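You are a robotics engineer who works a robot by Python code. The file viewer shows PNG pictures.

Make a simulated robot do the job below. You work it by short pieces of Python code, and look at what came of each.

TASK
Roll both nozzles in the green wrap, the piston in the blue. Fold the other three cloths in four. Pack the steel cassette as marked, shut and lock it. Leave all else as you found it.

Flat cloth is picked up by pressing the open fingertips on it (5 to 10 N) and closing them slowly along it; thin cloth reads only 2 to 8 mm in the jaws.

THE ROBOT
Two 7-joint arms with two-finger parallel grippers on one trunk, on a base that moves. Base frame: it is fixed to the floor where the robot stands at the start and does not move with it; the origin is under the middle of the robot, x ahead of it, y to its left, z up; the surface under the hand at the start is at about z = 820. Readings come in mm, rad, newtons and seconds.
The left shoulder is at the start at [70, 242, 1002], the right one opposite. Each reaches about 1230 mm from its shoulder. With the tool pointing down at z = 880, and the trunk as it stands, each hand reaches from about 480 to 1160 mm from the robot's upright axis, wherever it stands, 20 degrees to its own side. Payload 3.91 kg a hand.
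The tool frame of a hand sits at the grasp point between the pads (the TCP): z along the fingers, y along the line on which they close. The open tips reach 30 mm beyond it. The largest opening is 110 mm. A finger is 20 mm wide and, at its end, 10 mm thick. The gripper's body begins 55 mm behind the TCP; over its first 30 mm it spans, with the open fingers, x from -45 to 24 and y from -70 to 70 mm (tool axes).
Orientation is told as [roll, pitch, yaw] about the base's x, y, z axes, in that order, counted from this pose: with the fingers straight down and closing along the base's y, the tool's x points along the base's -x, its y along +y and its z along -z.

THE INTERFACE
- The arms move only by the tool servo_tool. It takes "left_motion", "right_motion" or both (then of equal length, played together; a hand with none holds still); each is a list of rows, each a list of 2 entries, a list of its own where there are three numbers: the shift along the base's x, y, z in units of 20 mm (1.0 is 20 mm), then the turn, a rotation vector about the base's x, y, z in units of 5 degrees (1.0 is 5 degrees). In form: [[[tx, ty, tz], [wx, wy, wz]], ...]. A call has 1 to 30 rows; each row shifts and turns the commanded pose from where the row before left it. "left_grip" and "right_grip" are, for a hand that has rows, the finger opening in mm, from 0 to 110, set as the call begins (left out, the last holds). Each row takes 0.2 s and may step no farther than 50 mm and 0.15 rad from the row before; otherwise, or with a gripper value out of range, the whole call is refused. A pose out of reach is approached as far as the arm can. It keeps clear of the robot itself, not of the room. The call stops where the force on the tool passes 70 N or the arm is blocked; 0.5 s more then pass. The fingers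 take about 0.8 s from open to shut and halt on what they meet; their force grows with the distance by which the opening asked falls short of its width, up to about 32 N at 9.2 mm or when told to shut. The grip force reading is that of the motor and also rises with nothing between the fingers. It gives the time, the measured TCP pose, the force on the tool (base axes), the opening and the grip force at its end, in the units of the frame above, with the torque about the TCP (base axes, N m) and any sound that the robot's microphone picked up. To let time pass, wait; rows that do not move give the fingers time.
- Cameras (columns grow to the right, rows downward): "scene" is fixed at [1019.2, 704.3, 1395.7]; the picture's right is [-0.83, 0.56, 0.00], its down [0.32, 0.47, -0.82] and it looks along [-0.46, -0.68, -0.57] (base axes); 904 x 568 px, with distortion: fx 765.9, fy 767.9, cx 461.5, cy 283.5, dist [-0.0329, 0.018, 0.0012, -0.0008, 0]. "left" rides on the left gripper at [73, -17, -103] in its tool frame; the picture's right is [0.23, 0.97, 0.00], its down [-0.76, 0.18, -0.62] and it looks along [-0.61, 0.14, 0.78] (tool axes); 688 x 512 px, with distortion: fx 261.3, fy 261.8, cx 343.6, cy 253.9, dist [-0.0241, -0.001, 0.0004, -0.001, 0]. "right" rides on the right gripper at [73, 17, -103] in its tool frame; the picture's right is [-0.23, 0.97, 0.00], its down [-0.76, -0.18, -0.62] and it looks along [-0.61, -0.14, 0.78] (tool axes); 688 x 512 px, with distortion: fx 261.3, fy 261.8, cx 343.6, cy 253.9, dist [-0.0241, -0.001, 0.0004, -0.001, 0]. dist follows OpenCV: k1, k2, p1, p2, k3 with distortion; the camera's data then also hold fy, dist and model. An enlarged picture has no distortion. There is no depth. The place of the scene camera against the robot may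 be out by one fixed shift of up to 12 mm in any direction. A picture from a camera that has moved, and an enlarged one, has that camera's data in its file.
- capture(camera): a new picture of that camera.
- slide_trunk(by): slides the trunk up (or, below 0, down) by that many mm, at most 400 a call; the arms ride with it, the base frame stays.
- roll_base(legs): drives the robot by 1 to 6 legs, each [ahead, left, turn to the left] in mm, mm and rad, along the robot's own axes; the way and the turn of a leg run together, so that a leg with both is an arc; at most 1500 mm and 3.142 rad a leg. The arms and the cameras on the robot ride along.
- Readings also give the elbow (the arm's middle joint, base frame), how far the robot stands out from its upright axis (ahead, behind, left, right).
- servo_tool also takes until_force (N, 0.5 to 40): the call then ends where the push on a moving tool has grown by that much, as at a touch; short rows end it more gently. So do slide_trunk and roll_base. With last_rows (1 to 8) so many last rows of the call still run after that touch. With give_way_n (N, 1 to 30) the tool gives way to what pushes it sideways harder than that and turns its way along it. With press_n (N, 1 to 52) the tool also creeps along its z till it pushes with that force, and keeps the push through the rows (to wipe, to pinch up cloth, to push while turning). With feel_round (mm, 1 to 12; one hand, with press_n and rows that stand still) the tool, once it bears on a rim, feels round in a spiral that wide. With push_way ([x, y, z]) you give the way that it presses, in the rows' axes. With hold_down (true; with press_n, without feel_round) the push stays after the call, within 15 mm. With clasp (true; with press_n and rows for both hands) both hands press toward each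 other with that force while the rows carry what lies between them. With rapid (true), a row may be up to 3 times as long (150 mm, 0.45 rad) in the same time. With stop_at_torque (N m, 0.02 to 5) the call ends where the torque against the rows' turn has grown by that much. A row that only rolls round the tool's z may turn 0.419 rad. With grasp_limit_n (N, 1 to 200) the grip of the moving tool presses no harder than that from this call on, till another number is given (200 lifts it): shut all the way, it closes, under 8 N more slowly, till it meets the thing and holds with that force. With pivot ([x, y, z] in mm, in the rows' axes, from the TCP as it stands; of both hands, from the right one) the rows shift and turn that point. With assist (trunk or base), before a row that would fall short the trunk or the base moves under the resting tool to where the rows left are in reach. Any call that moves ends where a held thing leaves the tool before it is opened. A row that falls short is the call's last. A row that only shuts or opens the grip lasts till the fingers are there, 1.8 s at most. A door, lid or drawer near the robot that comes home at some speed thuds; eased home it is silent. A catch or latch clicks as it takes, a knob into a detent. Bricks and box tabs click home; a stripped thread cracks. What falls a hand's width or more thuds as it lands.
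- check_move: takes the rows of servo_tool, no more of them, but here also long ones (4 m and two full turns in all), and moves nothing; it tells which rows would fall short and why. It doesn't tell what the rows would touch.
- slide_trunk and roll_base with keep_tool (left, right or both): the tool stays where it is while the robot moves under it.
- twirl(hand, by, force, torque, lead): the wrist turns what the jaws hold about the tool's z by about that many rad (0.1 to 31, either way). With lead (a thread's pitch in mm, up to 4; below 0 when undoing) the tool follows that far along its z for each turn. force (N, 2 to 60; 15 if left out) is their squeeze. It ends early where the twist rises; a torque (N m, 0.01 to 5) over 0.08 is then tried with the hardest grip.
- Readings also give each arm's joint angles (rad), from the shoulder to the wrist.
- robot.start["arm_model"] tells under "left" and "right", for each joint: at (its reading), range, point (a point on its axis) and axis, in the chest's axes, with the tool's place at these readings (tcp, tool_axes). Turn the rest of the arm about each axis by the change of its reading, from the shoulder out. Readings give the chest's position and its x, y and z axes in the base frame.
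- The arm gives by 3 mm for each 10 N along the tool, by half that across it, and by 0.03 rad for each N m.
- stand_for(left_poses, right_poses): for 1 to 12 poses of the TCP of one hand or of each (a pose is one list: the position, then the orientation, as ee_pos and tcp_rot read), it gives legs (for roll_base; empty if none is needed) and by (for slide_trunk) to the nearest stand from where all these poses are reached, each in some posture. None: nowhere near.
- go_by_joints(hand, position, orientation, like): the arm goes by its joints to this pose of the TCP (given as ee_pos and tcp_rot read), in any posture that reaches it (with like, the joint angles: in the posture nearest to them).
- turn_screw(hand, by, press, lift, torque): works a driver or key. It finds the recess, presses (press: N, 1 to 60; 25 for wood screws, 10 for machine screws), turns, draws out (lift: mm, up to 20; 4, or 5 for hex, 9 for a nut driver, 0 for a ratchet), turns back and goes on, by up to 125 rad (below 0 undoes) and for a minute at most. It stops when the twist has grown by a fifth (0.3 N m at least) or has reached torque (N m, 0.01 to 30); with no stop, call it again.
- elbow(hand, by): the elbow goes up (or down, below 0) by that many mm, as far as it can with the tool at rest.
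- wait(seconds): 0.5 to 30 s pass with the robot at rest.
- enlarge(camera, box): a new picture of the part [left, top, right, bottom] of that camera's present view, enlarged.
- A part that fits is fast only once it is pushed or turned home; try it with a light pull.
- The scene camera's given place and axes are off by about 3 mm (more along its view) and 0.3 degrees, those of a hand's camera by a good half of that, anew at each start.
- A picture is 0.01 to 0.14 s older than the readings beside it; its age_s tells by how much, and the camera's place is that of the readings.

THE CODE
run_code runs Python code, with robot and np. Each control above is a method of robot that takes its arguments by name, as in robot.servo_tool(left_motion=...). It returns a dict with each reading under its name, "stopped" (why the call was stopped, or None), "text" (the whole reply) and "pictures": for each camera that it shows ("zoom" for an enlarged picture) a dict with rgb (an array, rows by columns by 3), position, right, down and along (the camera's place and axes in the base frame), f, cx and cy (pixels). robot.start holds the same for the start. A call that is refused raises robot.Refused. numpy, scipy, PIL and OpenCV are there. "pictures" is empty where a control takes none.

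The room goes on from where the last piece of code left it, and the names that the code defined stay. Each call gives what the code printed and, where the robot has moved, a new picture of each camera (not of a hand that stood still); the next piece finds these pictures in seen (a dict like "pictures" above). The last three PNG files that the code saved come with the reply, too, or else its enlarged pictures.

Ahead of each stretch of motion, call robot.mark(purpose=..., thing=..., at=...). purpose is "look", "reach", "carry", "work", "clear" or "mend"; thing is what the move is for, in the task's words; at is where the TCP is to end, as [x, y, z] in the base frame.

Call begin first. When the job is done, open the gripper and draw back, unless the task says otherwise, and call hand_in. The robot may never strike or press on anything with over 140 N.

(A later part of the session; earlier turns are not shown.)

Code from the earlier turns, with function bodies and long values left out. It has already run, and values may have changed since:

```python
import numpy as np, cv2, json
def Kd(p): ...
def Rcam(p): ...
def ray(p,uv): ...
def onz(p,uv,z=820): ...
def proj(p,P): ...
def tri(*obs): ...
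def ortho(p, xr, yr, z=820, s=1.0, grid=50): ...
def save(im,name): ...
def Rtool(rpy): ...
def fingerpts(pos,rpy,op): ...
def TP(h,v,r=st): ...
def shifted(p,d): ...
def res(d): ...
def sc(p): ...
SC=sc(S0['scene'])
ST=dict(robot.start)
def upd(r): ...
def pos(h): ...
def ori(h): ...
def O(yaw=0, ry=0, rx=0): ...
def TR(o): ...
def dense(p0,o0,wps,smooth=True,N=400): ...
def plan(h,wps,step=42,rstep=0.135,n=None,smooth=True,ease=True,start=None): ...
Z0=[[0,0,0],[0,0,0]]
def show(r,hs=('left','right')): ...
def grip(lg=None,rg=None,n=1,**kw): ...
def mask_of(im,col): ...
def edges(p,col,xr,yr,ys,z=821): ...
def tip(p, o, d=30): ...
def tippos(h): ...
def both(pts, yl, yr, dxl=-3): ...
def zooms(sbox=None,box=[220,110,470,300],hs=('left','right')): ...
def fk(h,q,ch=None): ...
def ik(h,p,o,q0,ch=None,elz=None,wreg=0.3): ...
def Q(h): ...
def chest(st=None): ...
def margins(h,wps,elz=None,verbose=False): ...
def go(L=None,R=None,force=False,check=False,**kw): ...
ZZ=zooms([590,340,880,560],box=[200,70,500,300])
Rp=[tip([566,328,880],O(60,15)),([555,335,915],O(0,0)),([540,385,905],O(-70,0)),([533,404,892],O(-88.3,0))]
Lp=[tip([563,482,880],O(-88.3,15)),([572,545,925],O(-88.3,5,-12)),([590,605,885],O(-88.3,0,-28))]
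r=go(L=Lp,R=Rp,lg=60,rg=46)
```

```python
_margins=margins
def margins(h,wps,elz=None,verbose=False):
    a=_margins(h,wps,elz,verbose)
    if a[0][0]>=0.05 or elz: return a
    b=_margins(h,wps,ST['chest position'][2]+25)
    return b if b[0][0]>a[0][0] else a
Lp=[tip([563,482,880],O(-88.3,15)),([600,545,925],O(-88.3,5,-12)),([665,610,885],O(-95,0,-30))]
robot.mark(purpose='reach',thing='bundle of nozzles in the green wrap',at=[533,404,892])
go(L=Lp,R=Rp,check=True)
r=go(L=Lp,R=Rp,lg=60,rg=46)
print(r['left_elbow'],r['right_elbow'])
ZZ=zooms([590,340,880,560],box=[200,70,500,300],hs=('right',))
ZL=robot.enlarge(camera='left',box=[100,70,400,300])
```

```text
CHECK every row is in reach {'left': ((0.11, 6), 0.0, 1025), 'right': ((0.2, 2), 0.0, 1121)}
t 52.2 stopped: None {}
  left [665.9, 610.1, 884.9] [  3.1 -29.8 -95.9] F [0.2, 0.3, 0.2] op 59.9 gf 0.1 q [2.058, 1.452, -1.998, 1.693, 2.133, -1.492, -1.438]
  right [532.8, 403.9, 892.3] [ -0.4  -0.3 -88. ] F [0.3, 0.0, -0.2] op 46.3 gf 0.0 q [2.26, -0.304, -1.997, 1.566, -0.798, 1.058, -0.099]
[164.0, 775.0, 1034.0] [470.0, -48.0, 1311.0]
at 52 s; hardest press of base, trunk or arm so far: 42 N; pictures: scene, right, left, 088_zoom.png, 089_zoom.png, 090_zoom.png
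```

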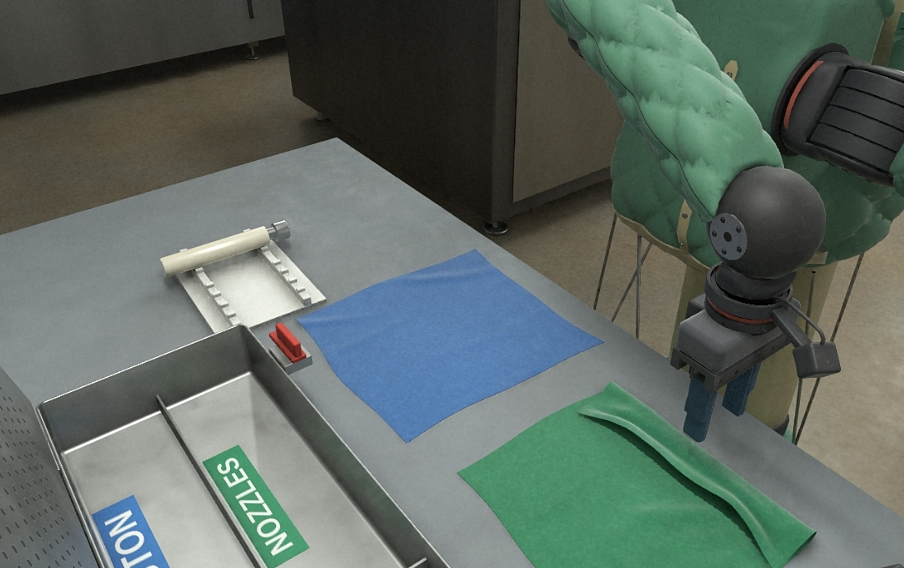

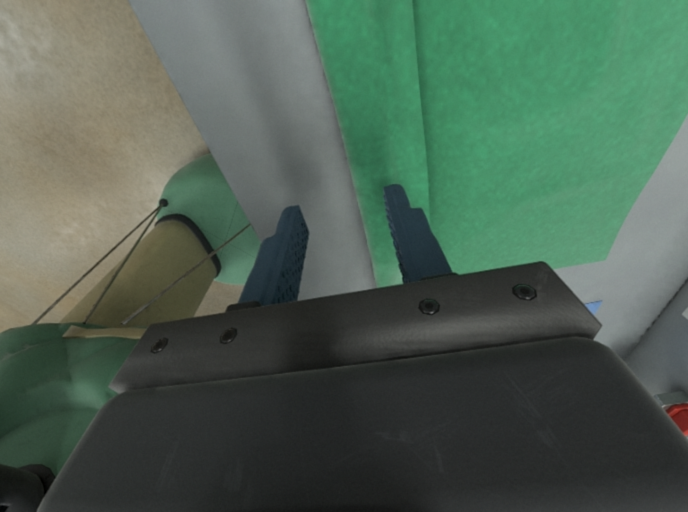

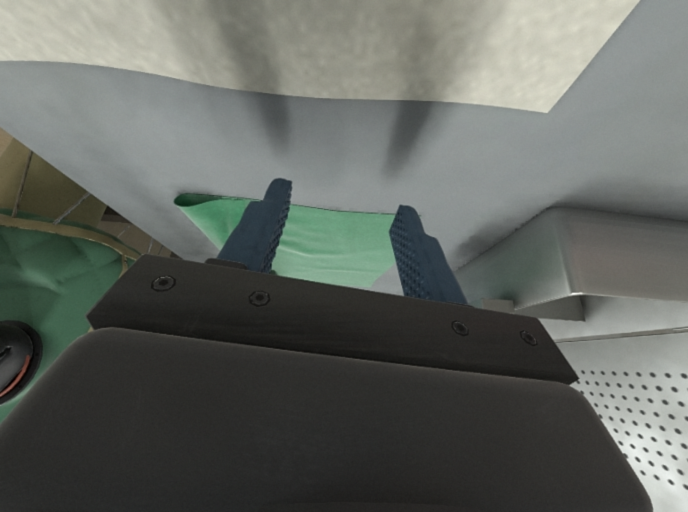

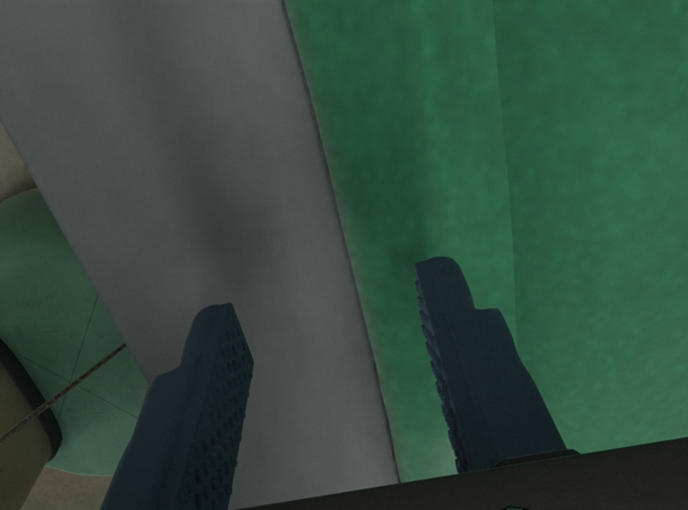

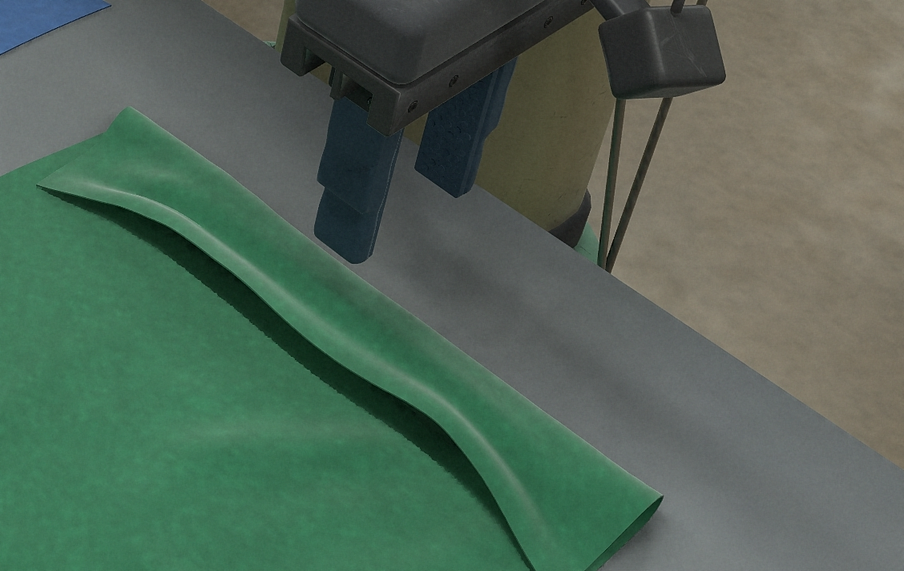

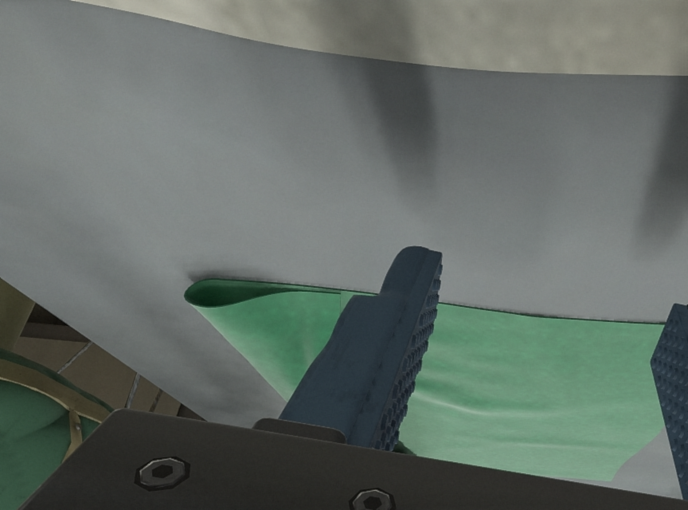

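```python
Zr_=ZZ['right']
for u in [(285,0),(325,170),(360,330),(397,483)]: print('rear',onz(Zr_,u,830).round(1))
for u in [(494,0),(500,130),(513,260),(515,340)]:
    print('edge',[ (z,onz(Zr_,u,z)[:2].round(1)) for z in(828,835)])
for u in [(200,251),(260,295),(320,352),(400,398),(440,428)]:
    print('edge sc',[ (z,onz(ZZ['scene'],u,z)[:2].round(1)) for z in(828,835)])
```

```text
rear [535.7 470.4 830. ]
rear [537.3 430.7 830. ]
rear [538.7 377.7 830. ]
rear [542.1 301.8 830. ]
edge [(828, array([584.7, 460.6])), (835, array([583.1, 461.3]))]
edge [(828, array([585.8, 431.2])), (835, array([584.3, 433.1]))]
edge [(828, array([589.5, 392.4])), (835, array([587.8, 395.9]))]
edge [(828, array([590.4, 362.4])), (835, array([588.6, 367.2]))]
edge sc [(828, array([577.8, 356.8])), (835, array([583.4, 361.1]))]
edge sc [(828, array([575.2, 385.6])), (835, array([580.8, 389.6]))]
edge sc [(828, array([577.4, 417.3])), (835, array([583. , 420.9]))]
edge sc [(828, array([569.8, 447.8])), (835, array([575.5, 451. ]))]
edge sc [(828, array([568.6, 464.5])), (835, array([574.3, 467.5]))]
at 52 s; hardest press of base, trunk or arm so far: 42 N; pictures: none, as the robot has not moved
```

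```python
YG=-88.3
robot.mark(purpose='work',thing='tuck the green wrap round the nozzles',at=[555,404,853])
r=go(R=[([553,404,880],O(YG)),([555,404,866],O(YG)),([555,404,853],O(YG))],step=9)
r=grip(rg=0,n=2,grasp_limit_n=8)
def look(sbox=[540,340,860,568],lbox=[120,130,400,300],rbox=[200,70,500,300]):
    o={}
    if rbox: o['right']=robot.enlarge(camera='right',box=rbox)['pictures']['zoom']
    if lbox: o['left']=robot.enlarge(camera='left',box=lbox)['pictures']['zoom']
    if sbox: o['scene']=sc(robot.enlarge(camera='scene',box=sbox)['pictures']['zoom'])
    return o
ZZ=look()
```

```text
t 54.1 stopped: None {}
  right [554.7, 403.3, 853.0] [  0.3  -0.2 -88.5] F [-0.1, 0.0, 0.1] op 46.3 gf 0.2 q [2.169, -0.302, -2.009, 1.543, -0.901, 1.059, -0.063]
t 55.8 stopped: None {}
  right [554.7, 403.6, 852.8] [  0.2  -0.2 -88.5] F [0.1, -0.8, 1.3] op 31.1 gf 8.2 q [2.168, -0.302, -2.009, 1.541, -0.902, 1.058, -0.065]
at 56 s; hardest press of base, trunk or arm so far: 42 N; pictures: scene, right, 095_zoom.png, 096_zoom.png, 097_zoom.png
```

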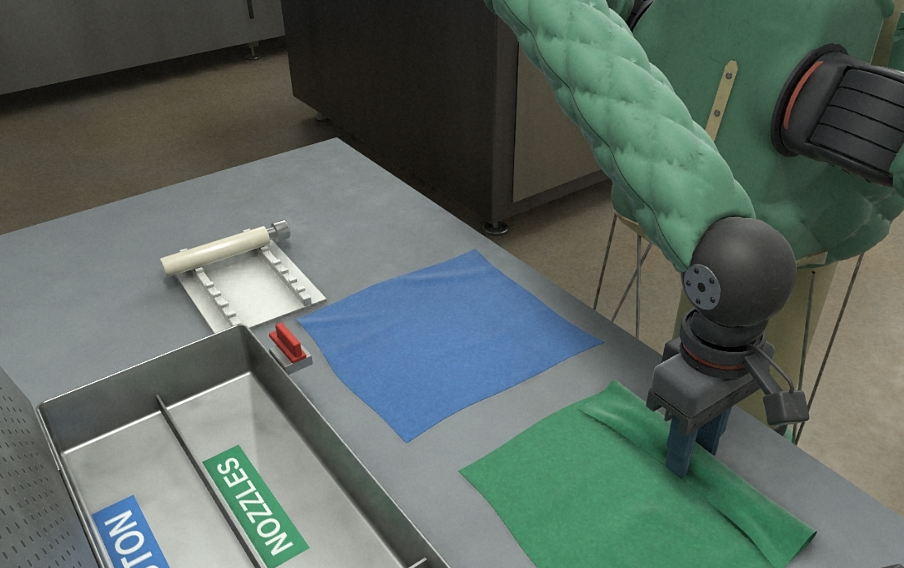

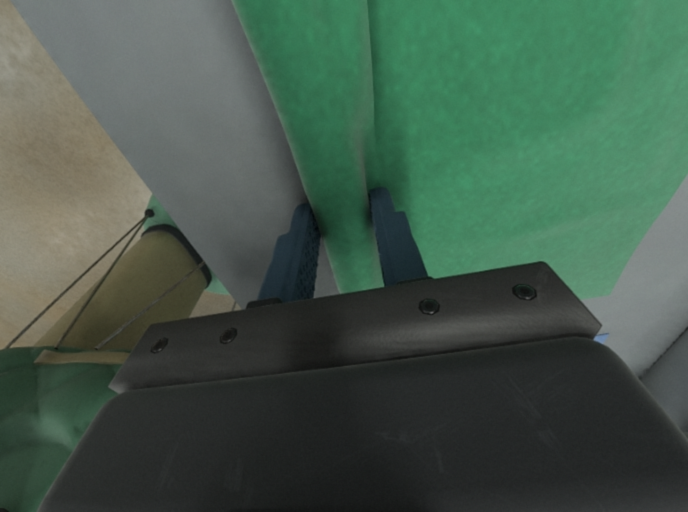

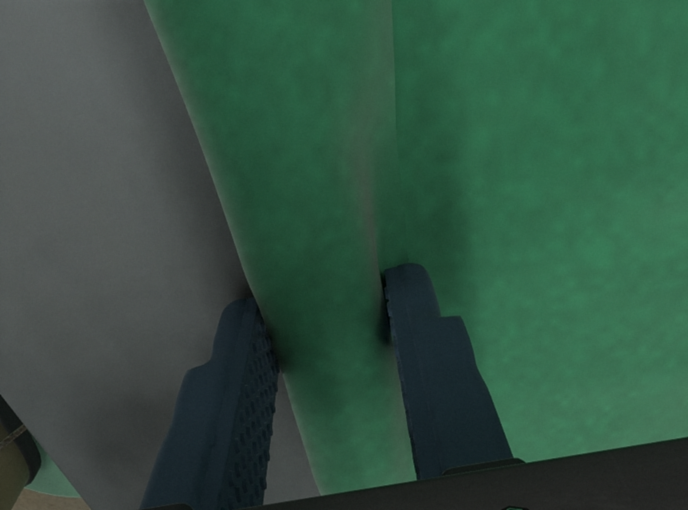

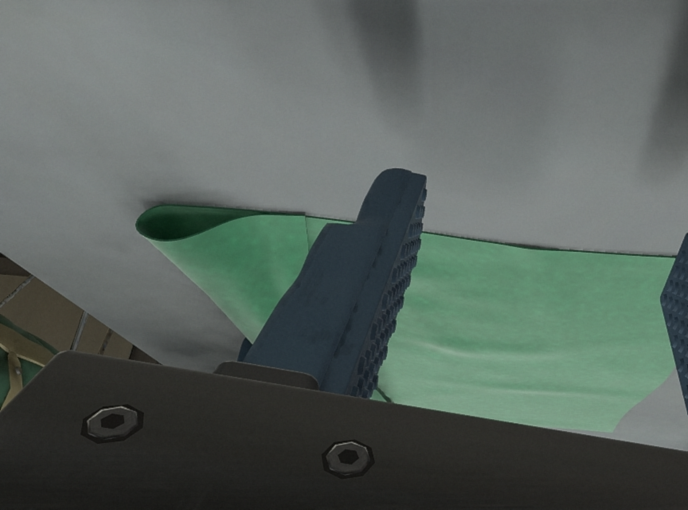

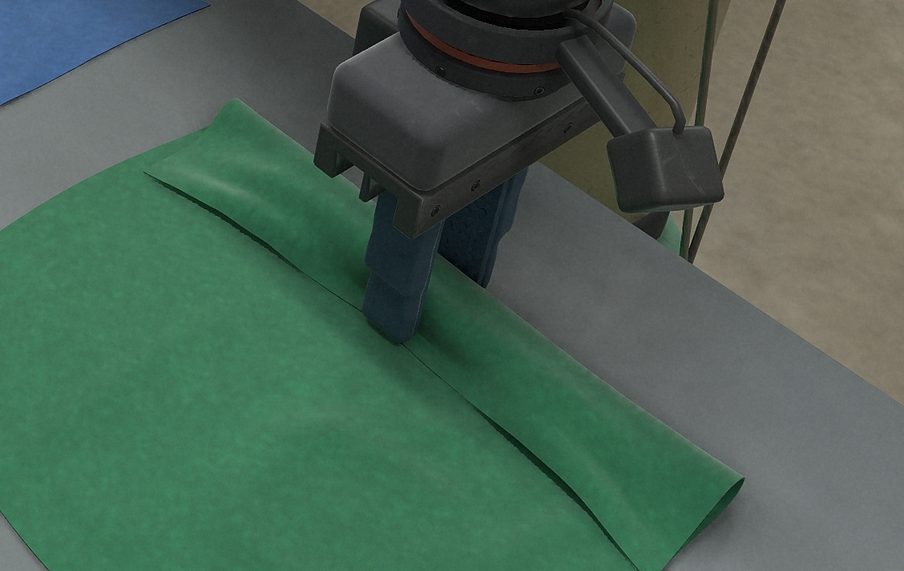

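```python
robot.mark(purpose='work',thing='roll the nozzles in the green wrap',at=[570,404,866])
r=go(R=[([554.7,403.6,853.5],O(YG))],rg=37,grasp_limit_n=200,quiet=True)
r=go(R=[([554.5,404,868],O(YG)),([553,404,873],O(YG))],step=12,quiet=True)
r=go(R=[([541,404,873],O(YG)),([539,404,869],O(YG))],rg=6,step=6)
r=grip(rg=6,n=3,press_n=6)
U=np.array([np.cos(np.radians(1.7)),np.sin(np.radians(1.7)),0])
def stroke(h,d,per=4,press=6,u=None):
    u=U if u is None else u
    n=int(np.ceil(abs(d)/per))
    r=upd(robot.servo_tool(**{h+'_motion':[[(u*d/n/20).tolist(),[0,0,0]]]*n},press_n=press));show(r,[h]);return r
r=stroke('right',32)
ZZ=look()
```

```text
t 58.9 stopped: None {}
  right [538.4, 403.8, 868.8] [  0.2   0.  -87.9] F [-0.1, 0.0, 0.5] op 6.2 gf 0.0 q [2.19, -0.293, -1.979, 1.567, -0.899, 1.066, -0.049]
t 60.0 stopped: None {}
  right [538.9, 403.8, 865.7] [  0.4   0.  -87.9] F [0.3, -1.2, 7.2] op 6.2 gf 0.0 q [2.187, -0.297, -1.984, 1.567, -0.902, 1.063, -0.047]
t 62.0 stopped: None {}
  right [571.3, 404.8, 865.9] [ -0.1   0.2 -88. ] F [0.0, -0.2, 5.8] op 6.2 gf 0.1 q [2.152, -0.288, -1.993, 1.506, -0.904, 1.093, -0.099]
at 62 s; hardest press of base, trunk or arm so far: 42 N; pictures: scene, right, 107_zoom.png, 108_zoom.png, 109_zoom.png
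```

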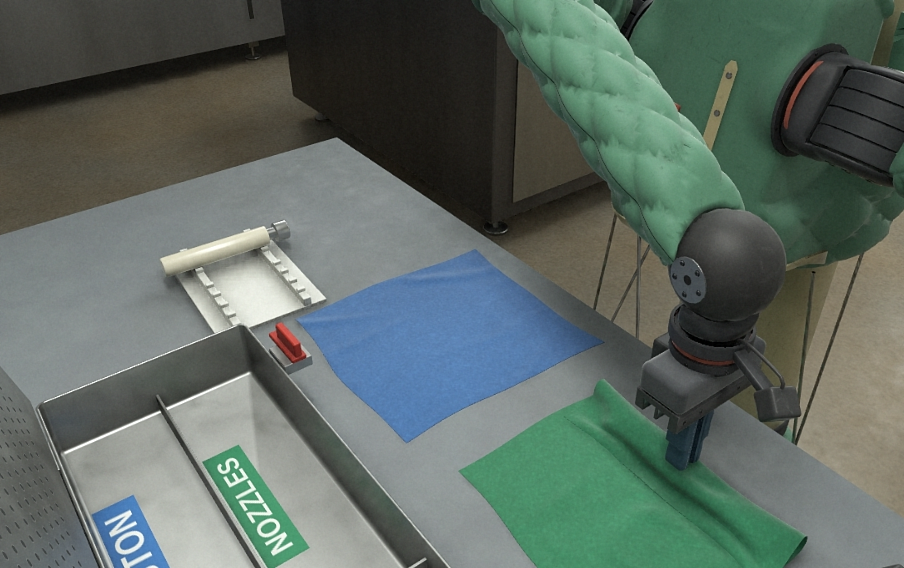

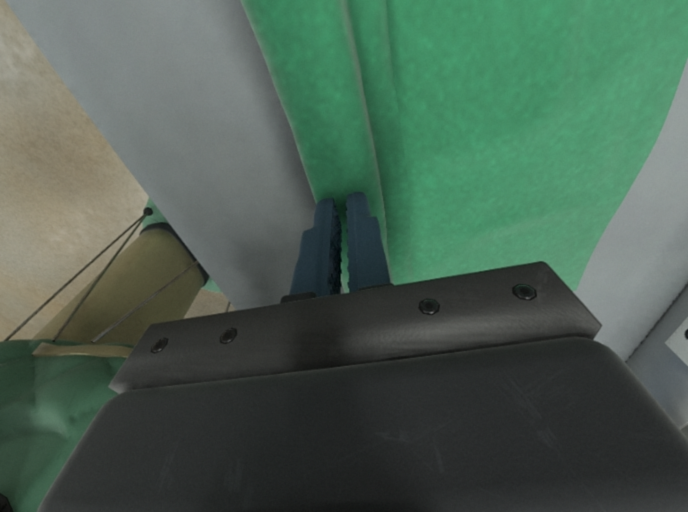

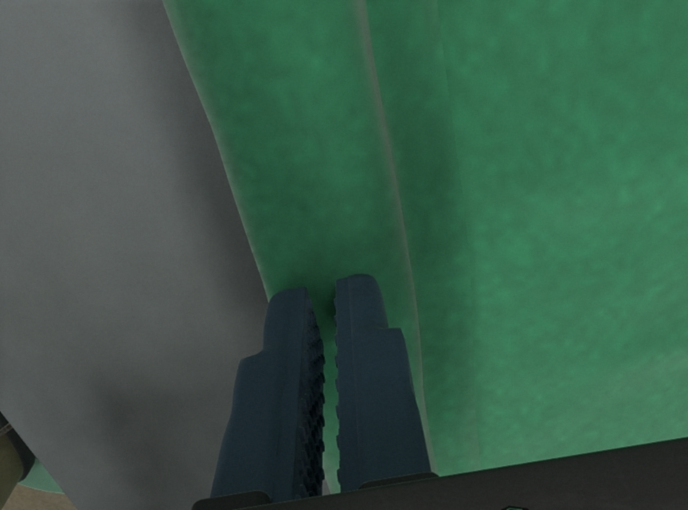

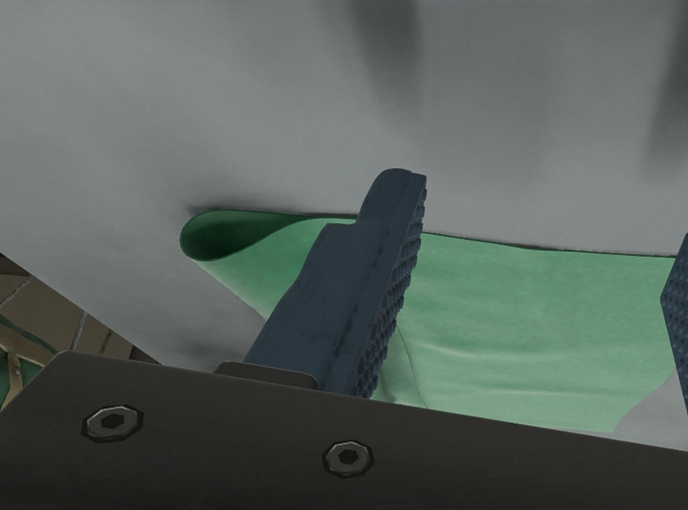

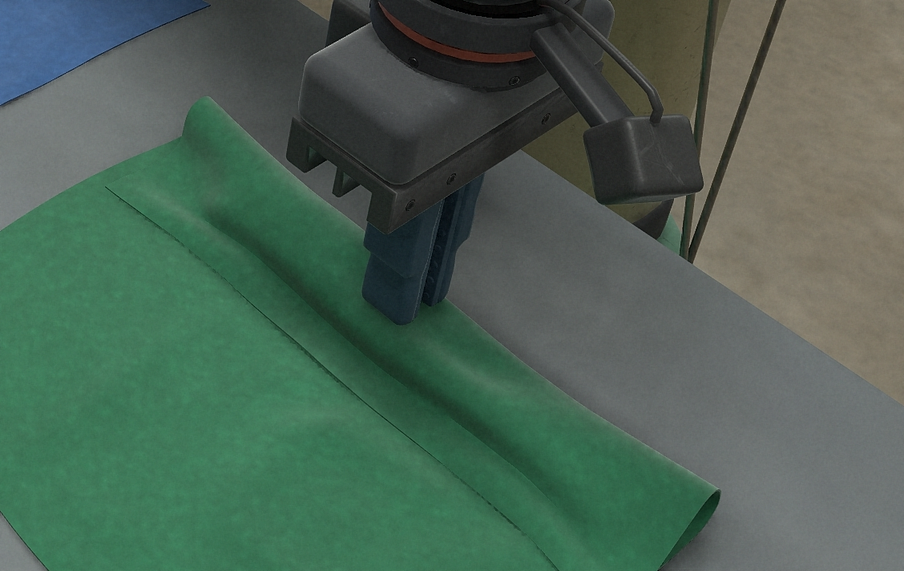

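```python
r=stroke('right',34,per=3)
ZZ=look()
```

```text
t 64.8 stopped: None {}
  right [604.9, 405.3, 866.1] [ -0.1   0.3 -88. ] F [-1.1, -0.1, 7.5] op 6.3 gf 0.0 q [2.119, -0.284, -2.004, 1.44, -0.909, 1.124, -0.152]
at 65 s; hardest press of base, trunk or arm so far: 42 N; pictures: scene, right, 112_zoom.png, 113_zoom.png, 114_zoom.png
```

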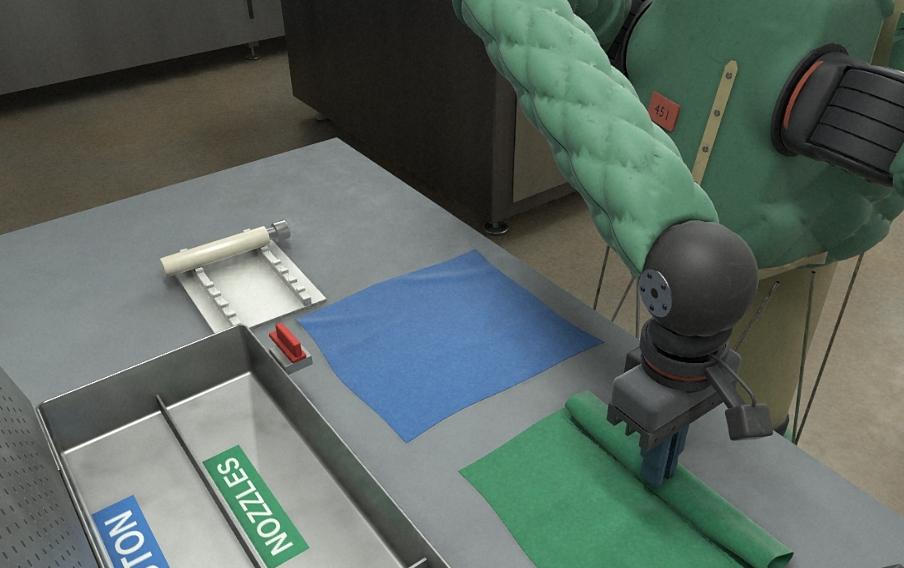

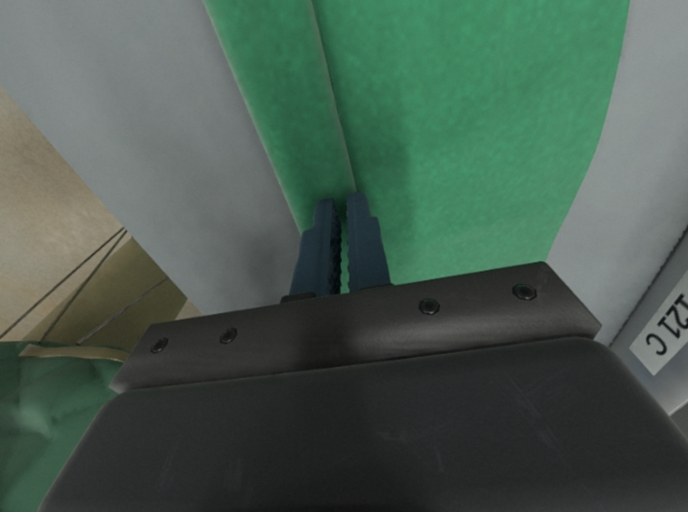

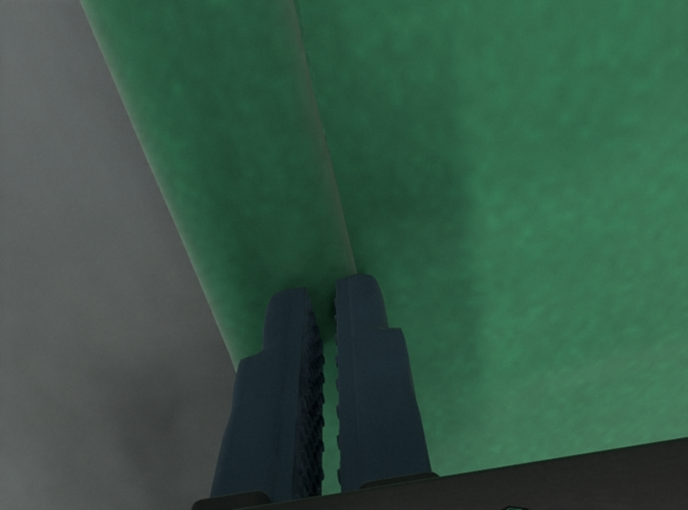

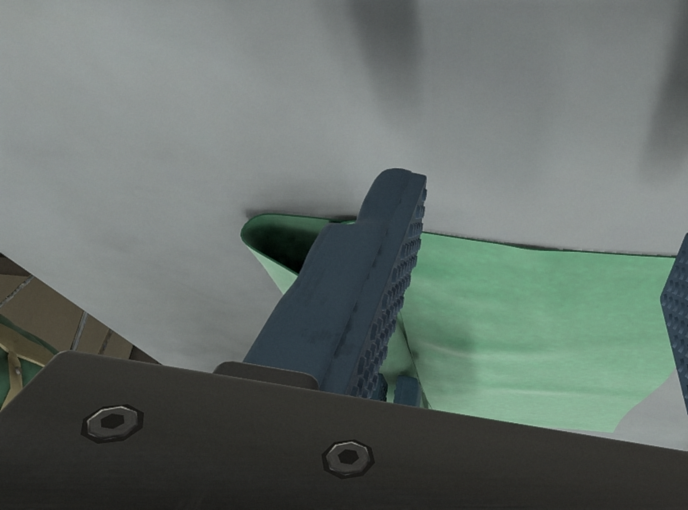

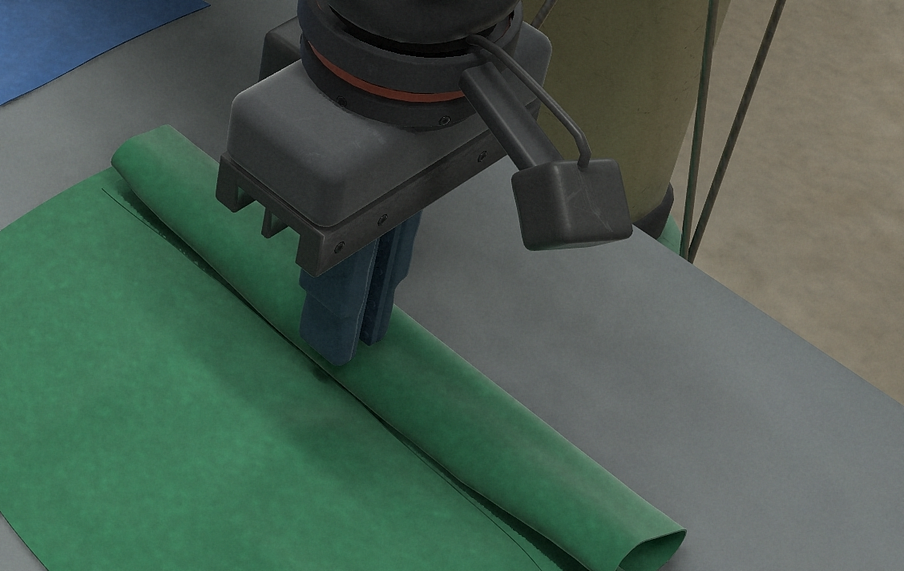

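```python
print(onz(ZZ['right'],(165,210),830).round(1),onz(ZZ['right'],(233,365),830).round(1),onz(ZZ['right'],(335,170),830).round(1),onz(ZZ['right'],(355,270),830).round(1))
def restroke(h,x,y,d,yaw,lift=8,per=4.5,press=6,u=None):
    p=pos(h);o=O(yaw)
    go(**{'L' if h=='left' else 'R':[([p[0]-2,p[1],p[2]+lift],o),([x+3,y,p[2]+lift+1],o),([x,y,p[2]+3],o)]},step=14,quiet=True)
    r=upd(robot.servo_tool(**{h+'_motion':[Z0]*3},press_n=press));show(r,[h])
    return stroke(h,d,per,press,u)
robot.mark(purpose='work',thing='roll the nozzles in the green wrap',at=[640,407,868])
r=restroke('right',573,405,66,YG,lift=9)
ZZ=look(sbox=[500,350,820,568])
```

```text
[570.5 438.  830. ] [573.5 390.7 830. ] [613.5 439.2 830. ] [614.  413.4 830. ]
t 67.1 stopped: None {}
  right [573.0, 405.3, 865.6] [  0.4  -0.2 -88.5] F [-0.1, -0.8, 8.2] op 6.3 gf 0.3 q [2.147, -0.29, -1.991, 1.501, -0.918, 1.103, -0.086]
t 70.6 stopped: None {}
  right [638.8, 407.1, 866.2] [  0.2   0.  -88.5] F [-0.5, 0.6, 6.5] op 6.2 gf 0.0 q [2.084, -0.286, -2.007, 1.365, -0.925, 1.164, -0.192]
at 71 s; hardest press of base, trunk or arm so far: 42 N; pictures: scene, right, 120_zoom.png, 121_zoom.png, 122_zoom.png
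```

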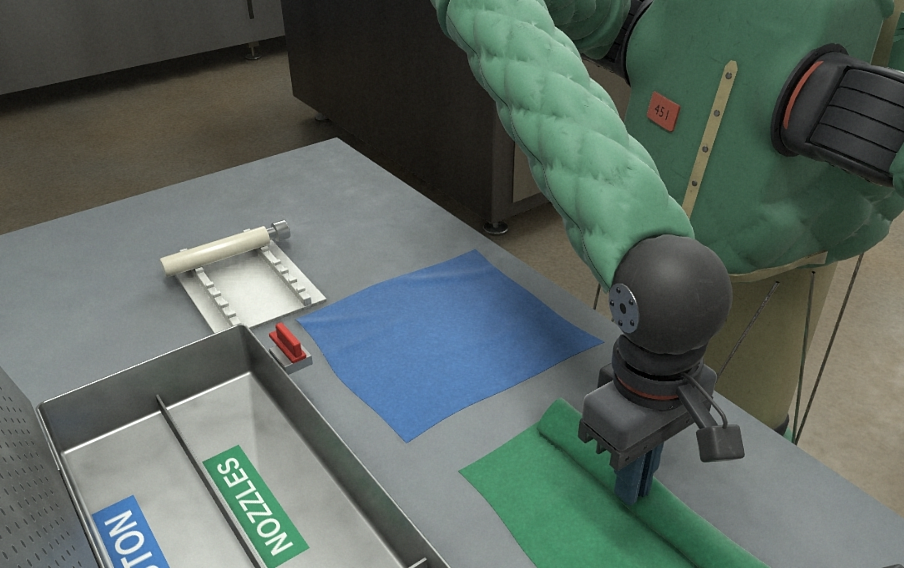

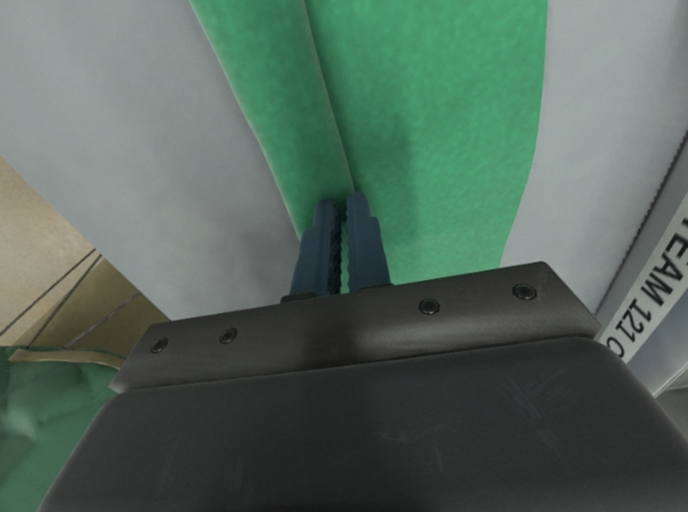

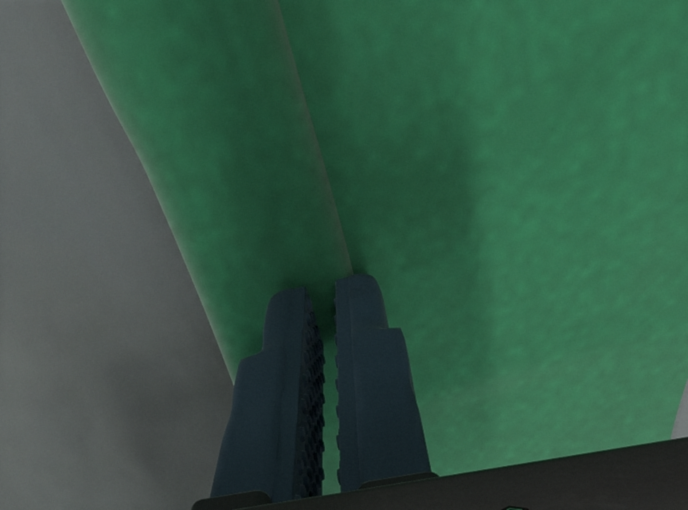

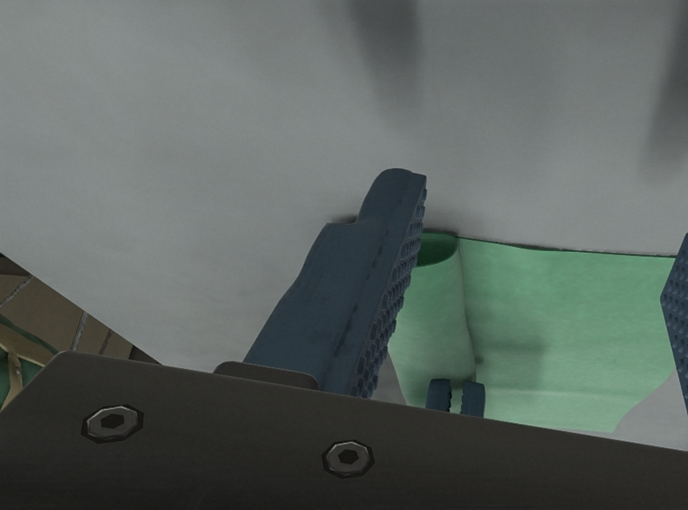

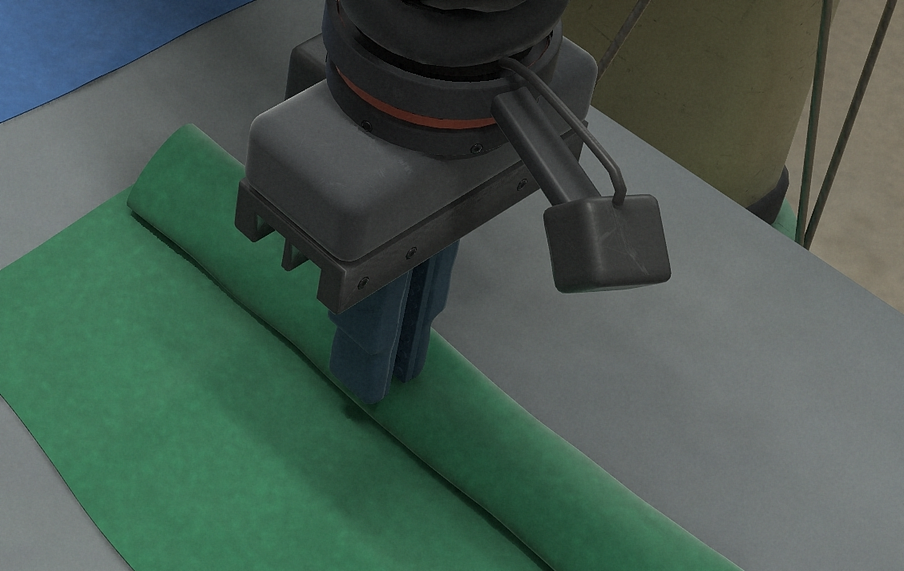

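```python
def rear(col,h='right',z=829,dys=(20,35,50,65)):
    p=robot.capture(camera=h)['pictures'][h];c=pos(h)
    xr=(int(c[0])-90,int(c[0])+170);yr=(int(c[1])-20,int(c[1])+90)
    e=edges(p,col,xr,yr,[c[1]+d for d in dys],z=z)
    e2=edges(p,col,xr,yr,[c[1]+d for d in dys],z=821)
    print('rear',[(round(a[0]),a[1] and float(a[1])) for a in e],'far',[a[2] and float(a[2]) for a in e2])
    return float(e[0][1])
for i in range(2):
    x=rear('green')
    robot.mark(purpose='work',thing='roll the nozzles in the green wrap',at=[x+72,409,868])
    r=restroke('right',x+2,404+(x-540)*0.03,68,YG,lift=10,per=5)
x=rear('green')
ZZ=look(sbox=[440,380,760,568])
```

```text
rear [(427, 606.0), (442, 605.5), (457, 604.5), (472, 602.5)] far [749.5, 748.0, 746.0, 743.5]
t 73.0 stopped: None {}
  right [607.6, 405.4, 866.2] [  0.2  -0.1 -88. ] F [-0.3, 1.1, 7.5] op 6.2 gf 0.1 q [2.105, -0.281, -1.991, 1.433, -0.935, 1.143, -0.145]
t 76.3 stopped: None {}
  right [675.8, 407.3, 866.5] [ -0.2   0.  -88. ] F [-1.0, 0.6, 8.0] op 6.3 gf 0.1 q [2.037, -0.286, -2.005, 1.274, -0.941, 1.213, -0.26]
rear [(427, 638.5), (442, 637.5), (457, 636.0), (472, 634.5)] far [749.5, 748.0, 745.5, 743.5]
t 78.8 stopped: None {}
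  right [641.3, 406.7, 866.6] [ -0.1  -0.1 -88.5] F [0.2, -0.1, 6.7] op 6.2 gf 0.1 q [2.065, -0.279, -1.991, 1.356, -0.946, 1.185, -0.188]
t 82.0 stopped: None {}
  right [709.5, 408.0, 866.7] [ -0.4   0.  -88.6] F [-1.1, 0.6, 7.5] op 6.3 gf 0.1 q [1.998, -0.293, -2.002, 1.185, -0.953, 1.255, -0.309]
rear [(428, 672.5), (443, 671.5), (458, 670.5), (473, 669.5)] far [749.5, 747.5, 745.5, 743.5]
at 82 s; hardest press of base, trunk or arm so far: 42 N; pictures: scene, right, 135_zoom.png, 136_zoom.png, 137_zoom.png
```

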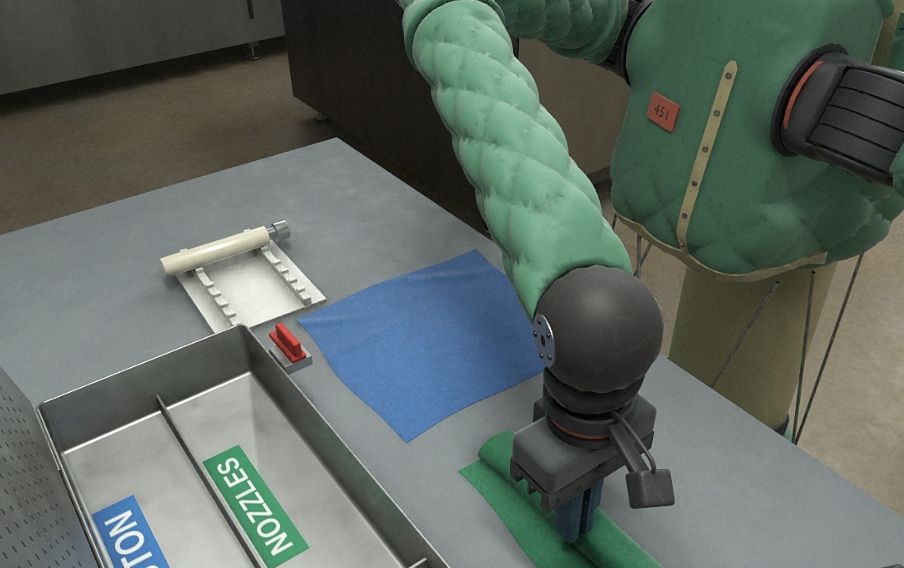

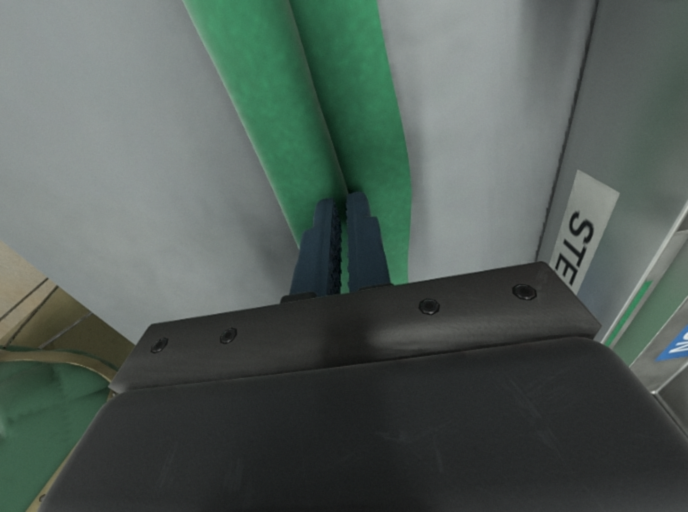

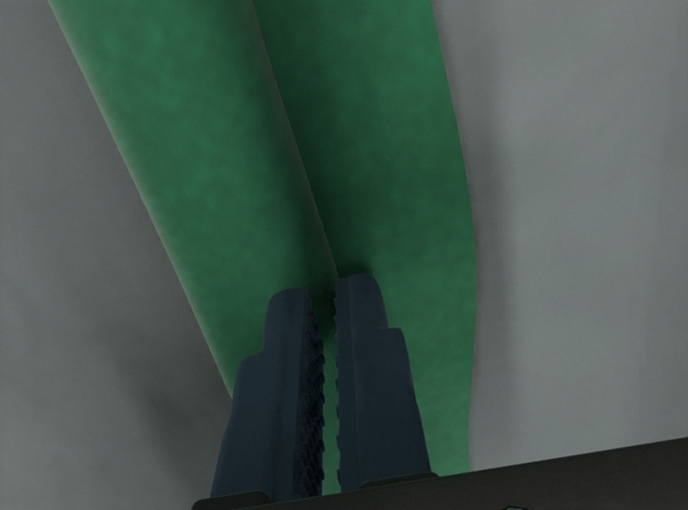

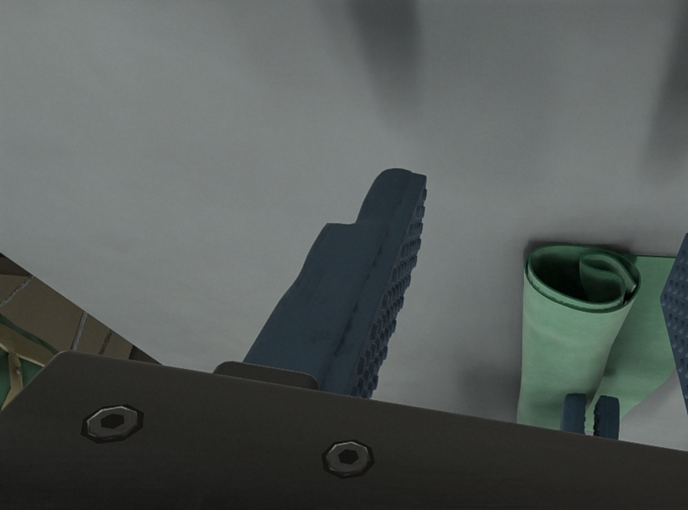

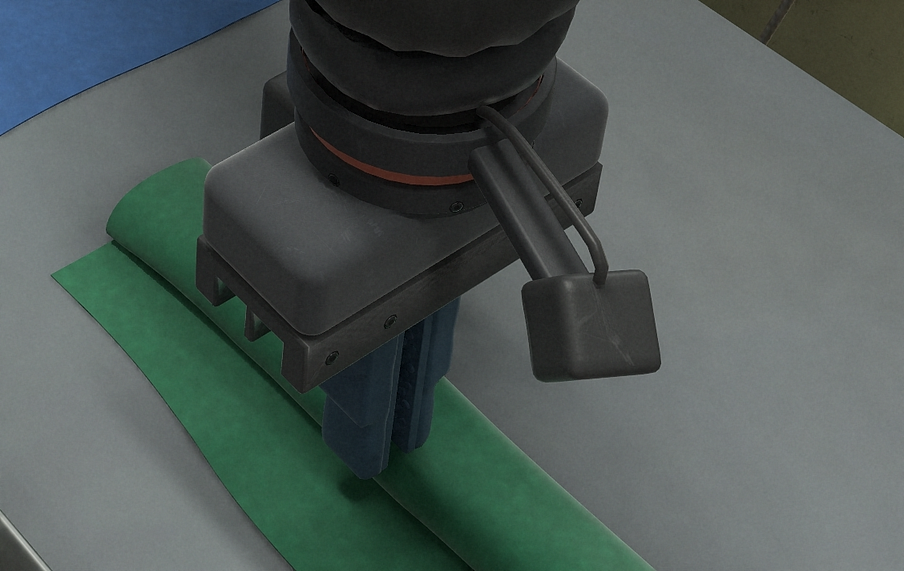

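```python
robot.mark(purpose='work',thing='roll the nozzles in the green wrap',at=[743,410,868])
r=restroke('right',x+2,408,66,YG,lift=12,per=5)
x=rear('green')
d=2*(729-x);print(d)
robot.mark(purpose='work',thing='roll the nozzles in the green wrap',at=[x+4+d,411,868])
r=restroke('right',x+4,409,d,YG,lift=12,per=5)
x=rear('green')
ZZ=look(sbox=[400,380,720,568],lbox=[280,150,480,300])
```

```text
t 84.4 stopped: None {}
  right [674.3, 408.1, 866.3] [  0.4  -0.1 -88.1] F [-0.3, 0.2, 7.8] op 6.3 gf 0.3 q [2.028, -0.283, -1.99, 1.281, -0.97, 1.218, -0.243]
t 87.6 stopped: None {}
  right [739.8, 409.8, 866.9] [  0.1   0.  -88. ] F [-1.0, 0.7, 5.2] op 6.3 gf 0.1 q [1.963, -0.305, -1.997, 1.101, -0.977, 1.288, -0.365]
rear [(430, 704.0), (445, 702.5), (460, 701.0), (475, 699.0)] far [749.5, 747.5, 745.0, 743.0]
50.0
t 90.0 stopped: None {}
  right [708.0, 408.8, 866.8] [  0.6  -0.3 -88.5] F [0.0, -0.4, 7.0] op 6.3 gf 0.2 q [1.991, -0.291, -1.988, 1.194, -0.988, 1.26, -0.288]
t 92.4 stopped: None {}
  right [758.5, 410.3, 866.6] [  0.4  -0.3 -88.6] F [-0.9, -0.4, 5.1] op 6.3 gf 0.3 q [1.941, -0.316, -1.993, 1.042, -0.993, 1.314, -0.387]
rear [(430, 727.5), (445, 726.0), (460, 724.5), (475, 723.0)] far [763.5, 762.0, 761.0, 759.5]
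at 92 s; hardest press of base, trunk or arm so far: 42 N; pictures: scene, right, 149_zoom.png, 150_zoom.png, 151_zoom.png
```

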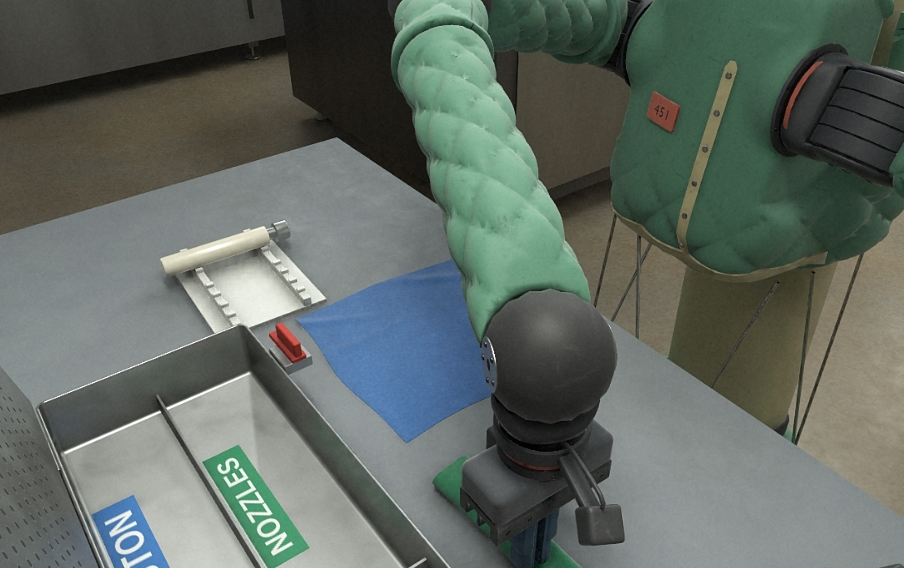

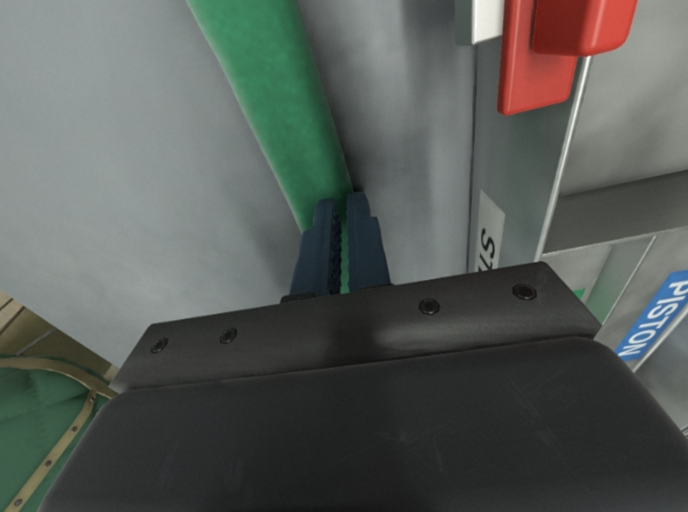

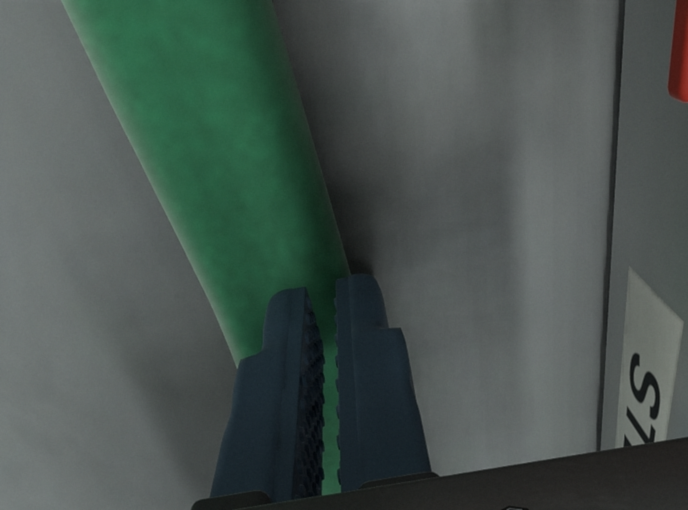

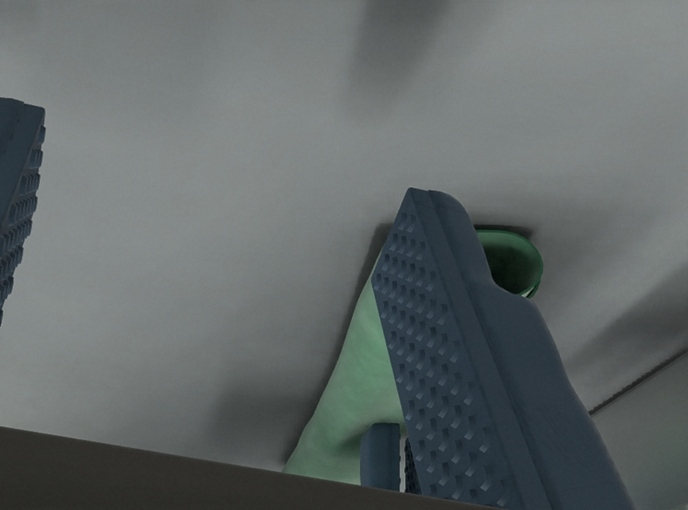

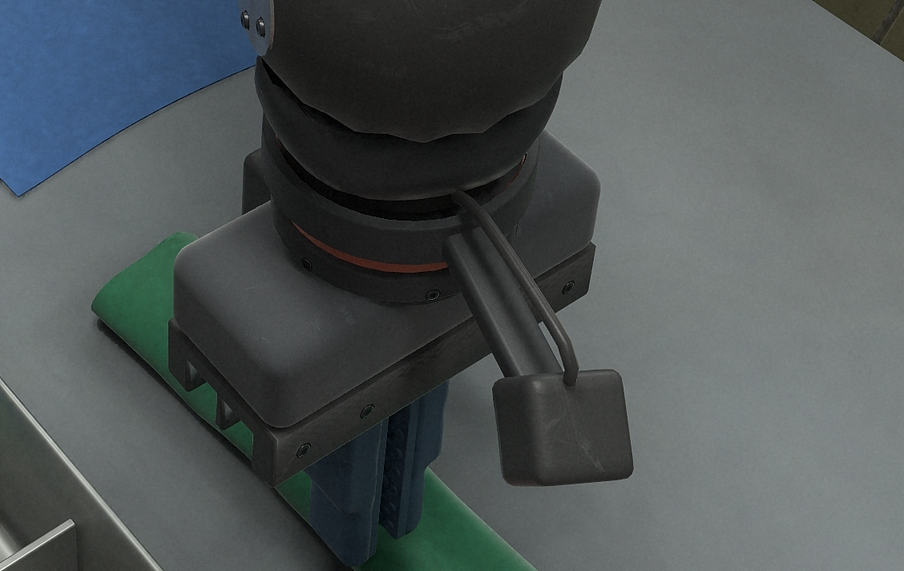

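```python
print(edges(SC,'blue',(470,820),(-60,250),range(-20,230,20)))
robot.mark(purpose='reach',thing='piston',at=[792,-181,905])
Rp=[([752,405,905],O(YG)),([720,250,960],O(-70)),([760,-90,955],O(-15)),([792,-181,915],O(0.6))]
Lp=[([650,590,930],O(-93,0,-20)),([560,330,935],O(-88.3))]
r=go(R=Rp,L=Lp,rg=56,lg=24)
save(ortho(seen['right'],(680,920),(-260,-100),z=849.5,s=3,grid=20),'o2.png')
```

```text
[(-20, np.float64(508.0), np.float64(774.0)), (0, np.float64(510.0), np.float64(776.5)), (20, np.float64(511.5), np.float64(775.5)), (40, np.float64(511.5), np.float64(776.5)), (60, np.float64(510.0), np.float64(778.5)), (80, np.float64(509.5), np.float64(780.5)), (100, np.float64(508.5), np.float64(781.5)), (120, np.float64(508.5), np.float64(780.0)), (140, np.float64(508.5), np.float64(777.5)), (160, np.float64(508.0), np.float64(774.5)), (180, np.float64(506.0), np.float64(772.5)), (200, np.float64(502.0), np.float64(770.5)), (220, np.float64(626.0), np.float64(769.5))]
t 96.3 stopped: None {}
  left [559.4, 330.2, 935.4] [ -0.2   0.1 -88.3] F [0.4, 0.5, 0.3] op 23.9 gf 0.1 q [2.162, 1.215, -1.941, 2.276, 1.838, -1.585, -0.515]
  right [792.2, -181.9, 914.0] [0.  0.1 0.7] F [-0.5, 0.7, 0.3] op 55.6 gf 0.0 q [1.979, 0.716, -1.918, 1.751, -1.286, 1.445, -2.19]
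at 96 s; hardest press of base, trunk or arm so far: 42 N; pictures: scene, right, left, o2.png
```

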